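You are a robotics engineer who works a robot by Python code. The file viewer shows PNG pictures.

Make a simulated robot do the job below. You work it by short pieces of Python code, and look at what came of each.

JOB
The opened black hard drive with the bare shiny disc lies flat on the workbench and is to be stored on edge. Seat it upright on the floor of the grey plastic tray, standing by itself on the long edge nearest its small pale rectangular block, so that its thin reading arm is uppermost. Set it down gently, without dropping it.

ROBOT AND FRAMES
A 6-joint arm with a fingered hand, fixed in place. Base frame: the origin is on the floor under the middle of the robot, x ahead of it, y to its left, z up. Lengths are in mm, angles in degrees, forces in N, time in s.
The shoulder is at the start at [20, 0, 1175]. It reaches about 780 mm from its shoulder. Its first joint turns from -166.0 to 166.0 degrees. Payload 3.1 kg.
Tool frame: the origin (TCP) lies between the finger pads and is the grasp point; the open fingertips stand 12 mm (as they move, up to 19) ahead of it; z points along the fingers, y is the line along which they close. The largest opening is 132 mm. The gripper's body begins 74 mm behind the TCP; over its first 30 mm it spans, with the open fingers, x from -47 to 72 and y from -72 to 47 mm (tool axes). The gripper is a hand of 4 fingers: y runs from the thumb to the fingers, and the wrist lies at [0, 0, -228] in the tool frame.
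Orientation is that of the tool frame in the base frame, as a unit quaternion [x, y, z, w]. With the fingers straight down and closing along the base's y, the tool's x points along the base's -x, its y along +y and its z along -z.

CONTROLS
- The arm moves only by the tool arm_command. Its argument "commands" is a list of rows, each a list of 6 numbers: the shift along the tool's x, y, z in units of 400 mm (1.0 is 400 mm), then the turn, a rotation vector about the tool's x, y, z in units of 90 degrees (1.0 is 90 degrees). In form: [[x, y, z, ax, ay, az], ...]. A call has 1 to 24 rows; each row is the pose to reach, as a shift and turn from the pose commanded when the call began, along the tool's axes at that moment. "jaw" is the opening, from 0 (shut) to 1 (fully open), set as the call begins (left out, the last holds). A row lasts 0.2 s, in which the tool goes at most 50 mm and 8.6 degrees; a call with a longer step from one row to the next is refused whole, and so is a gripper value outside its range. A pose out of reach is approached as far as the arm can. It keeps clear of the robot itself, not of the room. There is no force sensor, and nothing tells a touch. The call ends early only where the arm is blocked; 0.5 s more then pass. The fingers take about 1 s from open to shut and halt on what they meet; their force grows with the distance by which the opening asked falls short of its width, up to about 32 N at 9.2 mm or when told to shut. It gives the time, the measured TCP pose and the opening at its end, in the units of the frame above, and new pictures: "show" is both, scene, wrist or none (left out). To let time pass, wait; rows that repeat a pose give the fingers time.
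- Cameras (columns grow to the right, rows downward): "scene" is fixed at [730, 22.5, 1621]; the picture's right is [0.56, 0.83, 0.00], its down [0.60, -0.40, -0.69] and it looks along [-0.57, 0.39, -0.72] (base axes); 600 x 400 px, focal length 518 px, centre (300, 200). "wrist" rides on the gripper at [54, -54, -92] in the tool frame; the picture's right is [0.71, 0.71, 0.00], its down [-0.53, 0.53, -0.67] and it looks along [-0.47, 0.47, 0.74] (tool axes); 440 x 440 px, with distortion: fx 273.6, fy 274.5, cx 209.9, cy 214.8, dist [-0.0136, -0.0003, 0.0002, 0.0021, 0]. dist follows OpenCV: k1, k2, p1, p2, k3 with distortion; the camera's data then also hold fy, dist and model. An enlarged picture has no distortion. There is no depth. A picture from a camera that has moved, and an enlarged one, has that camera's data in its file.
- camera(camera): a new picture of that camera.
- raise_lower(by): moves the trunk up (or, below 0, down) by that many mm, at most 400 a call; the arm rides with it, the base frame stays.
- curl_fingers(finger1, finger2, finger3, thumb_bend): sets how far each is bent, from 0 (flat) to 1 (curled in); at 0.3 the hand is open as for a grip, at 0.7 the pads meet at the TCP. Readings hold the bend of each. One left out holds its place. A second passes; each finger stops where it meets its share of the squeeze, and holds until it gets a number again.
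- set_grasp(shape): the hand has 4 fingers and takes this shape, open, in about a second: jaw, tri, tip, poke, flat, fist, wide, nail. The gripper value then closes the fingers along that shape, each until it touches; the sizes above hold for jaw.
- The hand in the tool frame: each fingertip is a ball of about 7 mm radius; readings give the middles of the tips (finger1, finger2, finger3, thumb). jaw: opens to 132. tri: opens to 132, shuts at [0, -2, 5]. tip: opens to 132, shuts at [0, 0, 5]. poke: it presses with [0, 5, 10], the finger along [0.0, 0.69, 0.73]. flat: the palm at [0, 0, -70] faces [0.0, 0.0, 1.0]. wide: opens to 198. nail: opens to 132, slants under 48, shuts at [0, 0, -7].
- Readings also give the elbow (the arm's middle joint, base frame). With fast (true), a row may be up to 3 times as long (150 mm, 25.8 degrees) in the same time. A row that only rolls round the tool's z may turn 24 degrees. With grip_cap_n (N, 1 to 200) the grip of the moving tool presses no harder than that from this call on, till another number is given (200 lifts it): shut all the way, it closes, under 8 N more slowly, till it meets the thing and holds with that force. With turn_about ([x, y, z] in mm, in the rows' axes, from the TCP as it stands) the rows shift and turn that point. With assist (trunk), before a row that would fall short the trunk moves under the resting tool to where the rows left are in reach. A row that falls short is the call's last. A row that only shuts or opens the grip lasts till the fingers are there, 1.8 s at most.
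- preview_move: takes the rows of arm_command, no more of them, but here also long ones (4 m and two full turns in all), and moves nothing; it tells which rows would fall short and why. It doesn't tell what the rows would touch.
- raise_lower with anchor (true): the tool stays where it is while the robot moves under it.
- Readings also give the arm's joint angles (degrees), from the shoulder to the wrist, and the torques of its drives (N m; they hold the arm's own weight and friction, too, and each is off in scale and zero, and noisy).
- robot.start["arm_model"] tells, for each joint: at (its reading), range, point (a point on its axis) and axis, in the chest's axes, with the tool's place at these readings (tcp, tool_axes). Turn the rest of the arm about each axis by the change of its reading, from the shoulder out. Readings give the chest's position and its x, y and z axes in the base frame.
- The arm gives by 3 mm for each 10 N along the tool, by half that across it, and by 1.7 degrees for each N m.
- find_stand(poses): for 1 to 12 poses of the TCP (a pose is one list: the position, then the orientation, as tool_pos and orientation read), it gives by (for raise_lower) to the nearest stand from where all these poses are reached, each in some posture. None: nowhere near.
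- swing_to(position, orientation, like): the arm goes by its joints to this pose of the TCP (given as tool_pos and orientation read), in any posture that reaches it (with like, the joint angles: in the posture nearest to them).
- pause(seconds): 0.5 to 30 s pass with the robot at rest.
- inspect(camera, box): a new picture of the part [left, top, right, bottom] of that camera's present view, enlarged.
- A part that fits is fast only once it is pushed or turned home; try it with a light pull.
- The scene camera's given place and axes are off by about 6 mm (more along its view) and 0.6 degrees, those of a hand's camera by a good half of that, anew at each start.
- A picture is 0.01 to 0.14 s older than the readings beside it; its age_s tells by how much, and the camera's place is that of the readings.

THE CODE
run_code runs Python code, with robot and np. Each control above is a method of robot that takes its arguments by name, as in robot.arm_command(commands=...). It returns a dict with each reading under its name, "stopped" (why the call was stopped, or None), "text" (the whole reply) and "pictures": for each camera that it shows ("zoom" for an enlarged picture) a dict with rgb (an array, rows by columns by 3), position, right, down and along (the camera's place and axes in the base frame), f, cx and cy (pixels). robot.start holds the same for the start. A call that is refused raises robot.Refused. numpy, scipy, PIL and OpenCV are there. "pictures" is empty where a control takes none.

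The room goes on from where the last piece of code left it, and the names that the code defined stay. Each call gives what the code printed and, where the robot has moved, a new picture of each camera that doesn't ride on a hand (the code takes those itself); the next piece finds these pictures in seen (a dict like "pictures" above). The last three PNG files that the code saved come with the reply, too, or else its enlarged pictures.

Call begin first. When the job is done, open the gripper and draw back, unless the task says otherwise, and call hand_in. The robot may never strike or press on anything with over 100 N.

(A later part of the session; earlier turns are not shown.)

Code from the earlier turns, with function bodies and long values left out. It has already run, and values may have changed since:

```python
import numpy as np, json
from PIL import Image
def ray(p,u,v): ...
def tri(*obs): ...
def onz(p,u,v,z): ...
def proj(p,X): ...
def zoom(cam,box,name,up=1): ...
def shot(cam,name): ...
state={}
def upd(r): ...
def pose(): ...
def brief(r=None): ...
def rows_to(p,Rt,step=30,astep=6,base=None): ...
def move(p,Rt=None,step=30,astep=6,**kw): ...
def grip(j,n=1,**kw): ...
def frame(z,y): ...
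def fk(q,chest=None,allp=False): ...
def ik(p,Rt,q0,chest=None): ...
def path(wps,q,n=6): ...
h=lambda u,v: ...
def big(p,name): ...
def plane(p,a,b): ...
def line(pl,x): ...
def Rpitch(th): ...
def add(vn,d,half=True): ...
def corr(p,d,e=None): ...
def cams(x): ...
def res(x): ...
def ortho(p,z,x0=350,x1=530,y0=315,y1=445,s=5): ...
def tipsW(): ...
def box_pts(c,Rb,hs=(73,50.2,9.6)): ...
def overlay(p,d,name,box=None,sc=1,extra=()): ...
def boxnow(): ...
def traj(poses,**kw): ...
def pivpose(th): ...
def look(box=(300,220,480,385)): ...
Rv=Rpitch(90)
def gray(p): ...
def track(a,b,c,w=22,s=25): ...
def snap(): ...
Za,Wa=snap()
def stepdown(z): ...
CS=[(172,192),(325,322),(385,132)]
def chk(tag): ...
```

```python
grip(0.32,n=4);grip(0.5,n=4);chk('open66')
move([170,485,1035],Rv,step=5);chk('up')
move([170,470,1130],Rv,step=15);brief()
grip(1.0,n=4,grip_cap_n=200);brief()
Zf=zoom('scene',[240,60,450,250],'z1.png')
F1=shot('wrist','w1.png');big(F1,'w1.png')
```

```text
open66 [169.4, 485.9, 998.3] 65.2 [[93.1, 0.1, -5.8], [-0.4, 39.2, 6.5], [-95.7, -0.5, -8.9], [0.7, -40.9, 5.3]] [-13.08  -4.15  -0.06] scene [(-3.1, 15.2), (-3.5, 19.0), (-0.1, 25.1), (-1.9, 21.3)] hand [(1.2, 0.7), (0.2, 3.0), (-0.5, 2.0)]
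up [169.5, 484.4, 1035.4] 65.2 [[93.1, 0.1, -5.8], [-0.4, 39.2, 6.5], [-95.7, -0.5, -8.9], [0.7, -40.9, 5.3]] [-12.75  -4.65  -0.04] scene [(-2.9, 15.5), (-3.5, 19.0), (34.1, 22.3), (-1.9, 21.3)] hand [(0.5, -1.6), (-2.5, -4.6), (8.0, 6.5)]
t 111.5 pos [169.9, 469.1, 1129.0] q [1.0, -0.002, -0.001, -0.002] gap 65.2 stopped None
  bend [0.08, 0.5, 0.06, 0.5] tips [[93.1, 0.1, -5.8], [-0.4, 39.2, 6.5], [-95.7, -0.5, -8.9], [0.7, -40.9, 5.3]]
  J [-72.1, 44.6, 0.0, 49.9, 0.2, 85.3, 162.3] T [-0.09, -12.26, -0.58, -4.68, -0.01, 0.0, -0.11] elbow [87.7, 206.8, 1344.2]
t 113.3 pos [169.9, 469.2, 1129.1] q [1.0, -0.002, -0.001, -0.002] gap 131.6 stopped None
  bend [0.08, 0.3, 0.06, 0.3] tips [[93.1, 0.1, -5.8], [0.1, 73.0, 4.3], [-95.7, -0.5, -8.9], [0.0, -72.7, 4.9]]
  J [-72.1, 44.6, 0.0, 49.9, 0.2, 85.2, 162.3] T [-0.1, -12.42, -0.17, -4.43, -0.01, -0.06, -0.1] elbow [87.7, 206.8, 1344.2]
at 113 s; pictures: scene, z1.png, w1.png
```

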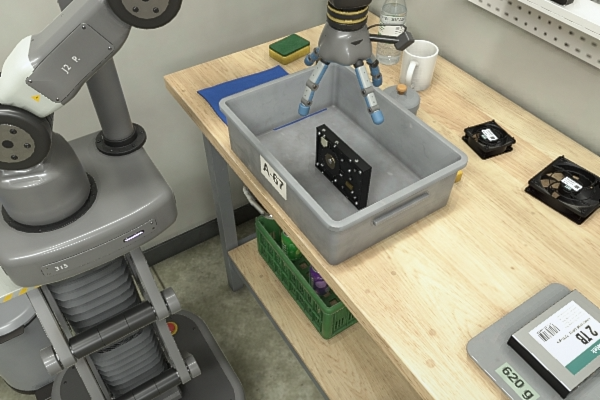

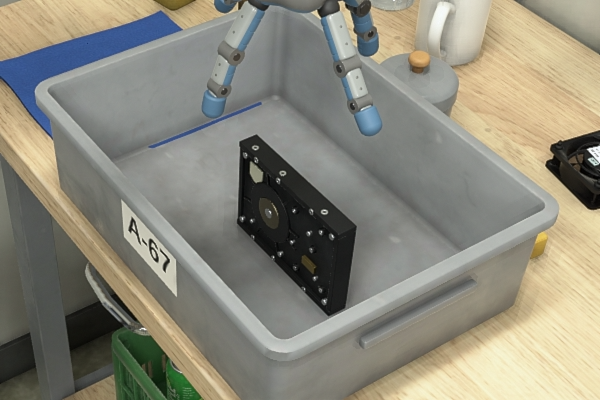

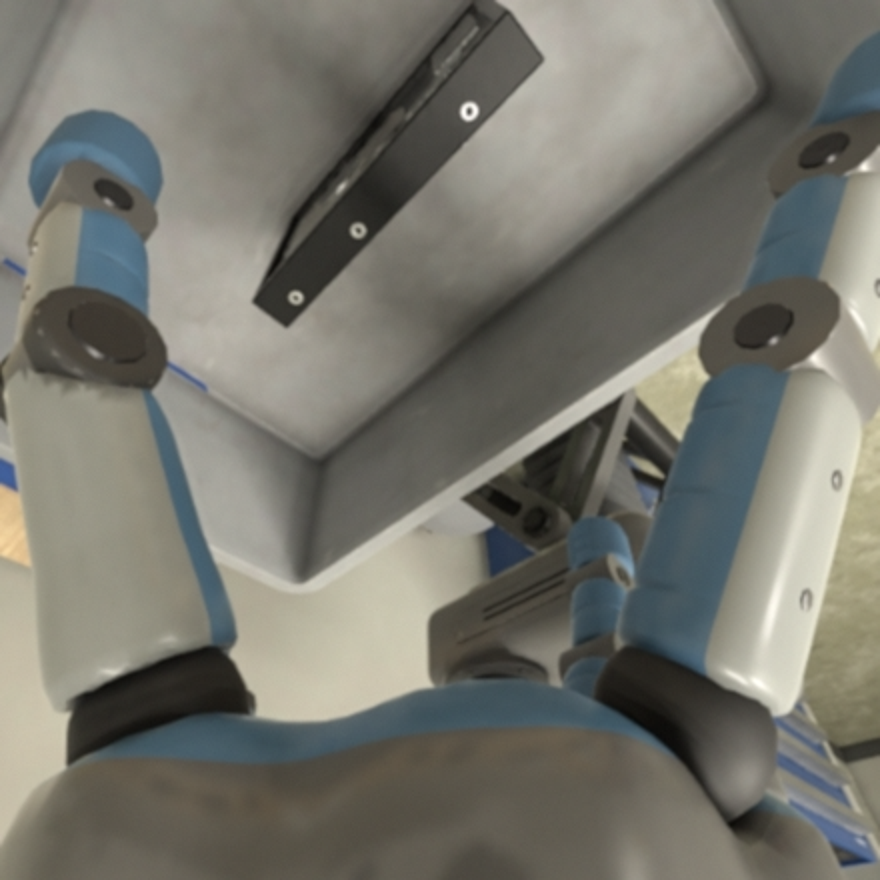

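```python
move([200,400,1170],Rv,step=20);move([340,250,1170],Rv,step=25);upd(robot.pause(seconds=4));brief()
chk('final')
Zf=zoom('scene',[240,60,450,250],'z1.png')
Sf=shot('scene','s.png')
Image.fromarray(np.vstack([robot.start['pictures']['scene']['rgb'],Sf['rgb']])).save('s.png')
```

```text
t 121.1 pos [340.8, 249.2, 1171.0] q [1.0, -0.002, -0.001, -0.002] gap 131.6 stopped None
  bend [0.08, 0.3, 0.06, 0.3] tips [[93.1, 0.1, -5.8], [0.1, 73.0, 4.3], [-95.7, -0.5, -8.9], [0.0, -72.7, 4.9]]
  J [-37.6, 21.7, 0.0, 79.1, 0.3, 79.1, 127.8] T [-0.45, -9.29, -0.27, -4.61, 0.01, -0.02, -0.09] elbow [124.3, 82.8, 1416.0]
final [340.8, 249.2, 1171.0] 131.6 [[93.1, 0.1, -5.8], [0.1, 73.0, 4.3], [-95.7, -0.5, -8.9], [0.0, -72.7, 4.9]] [-9.29 -4.61 -0.02] scene [(-3.0, 15.4), (-3.6, 19.0), (-30.7, -40.0), (-2.0, 21.3)] hand [(3.8, 7.0), (-3.4, -2.1), (-0.4, -8.0)]
at 121 s; pictures: scene, w1.png, z1.png, s.png
```

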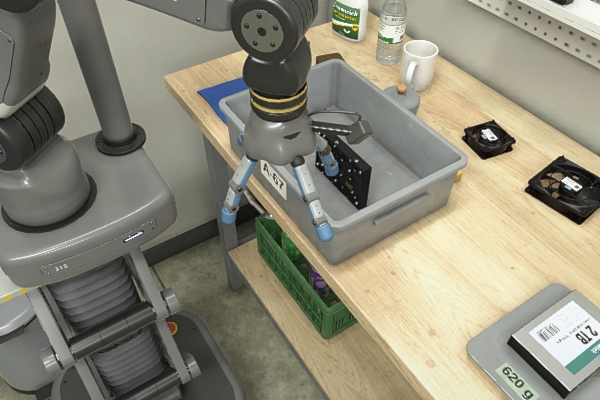

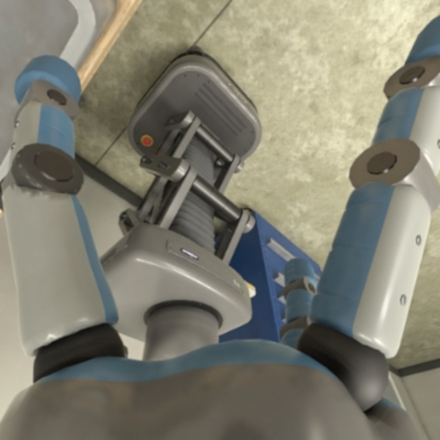

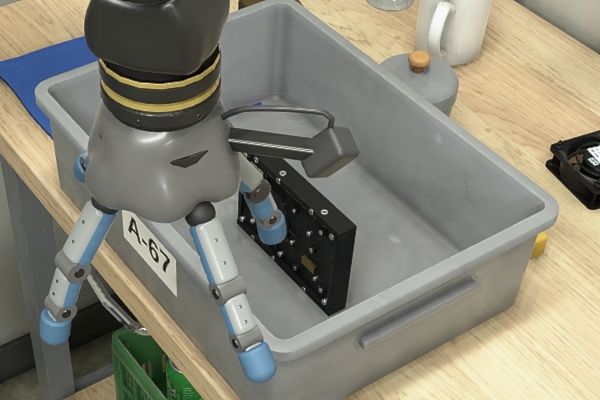

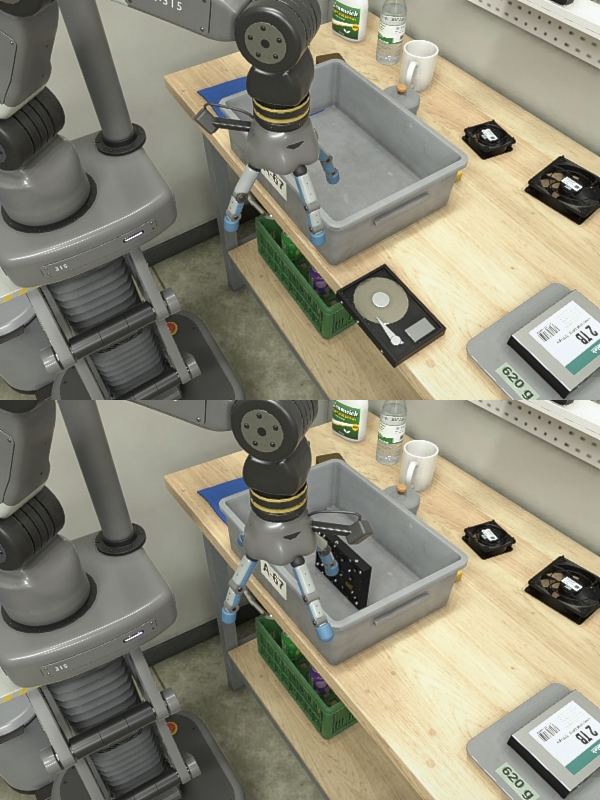

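Request:
hand_in()

```text
Handed in.
```

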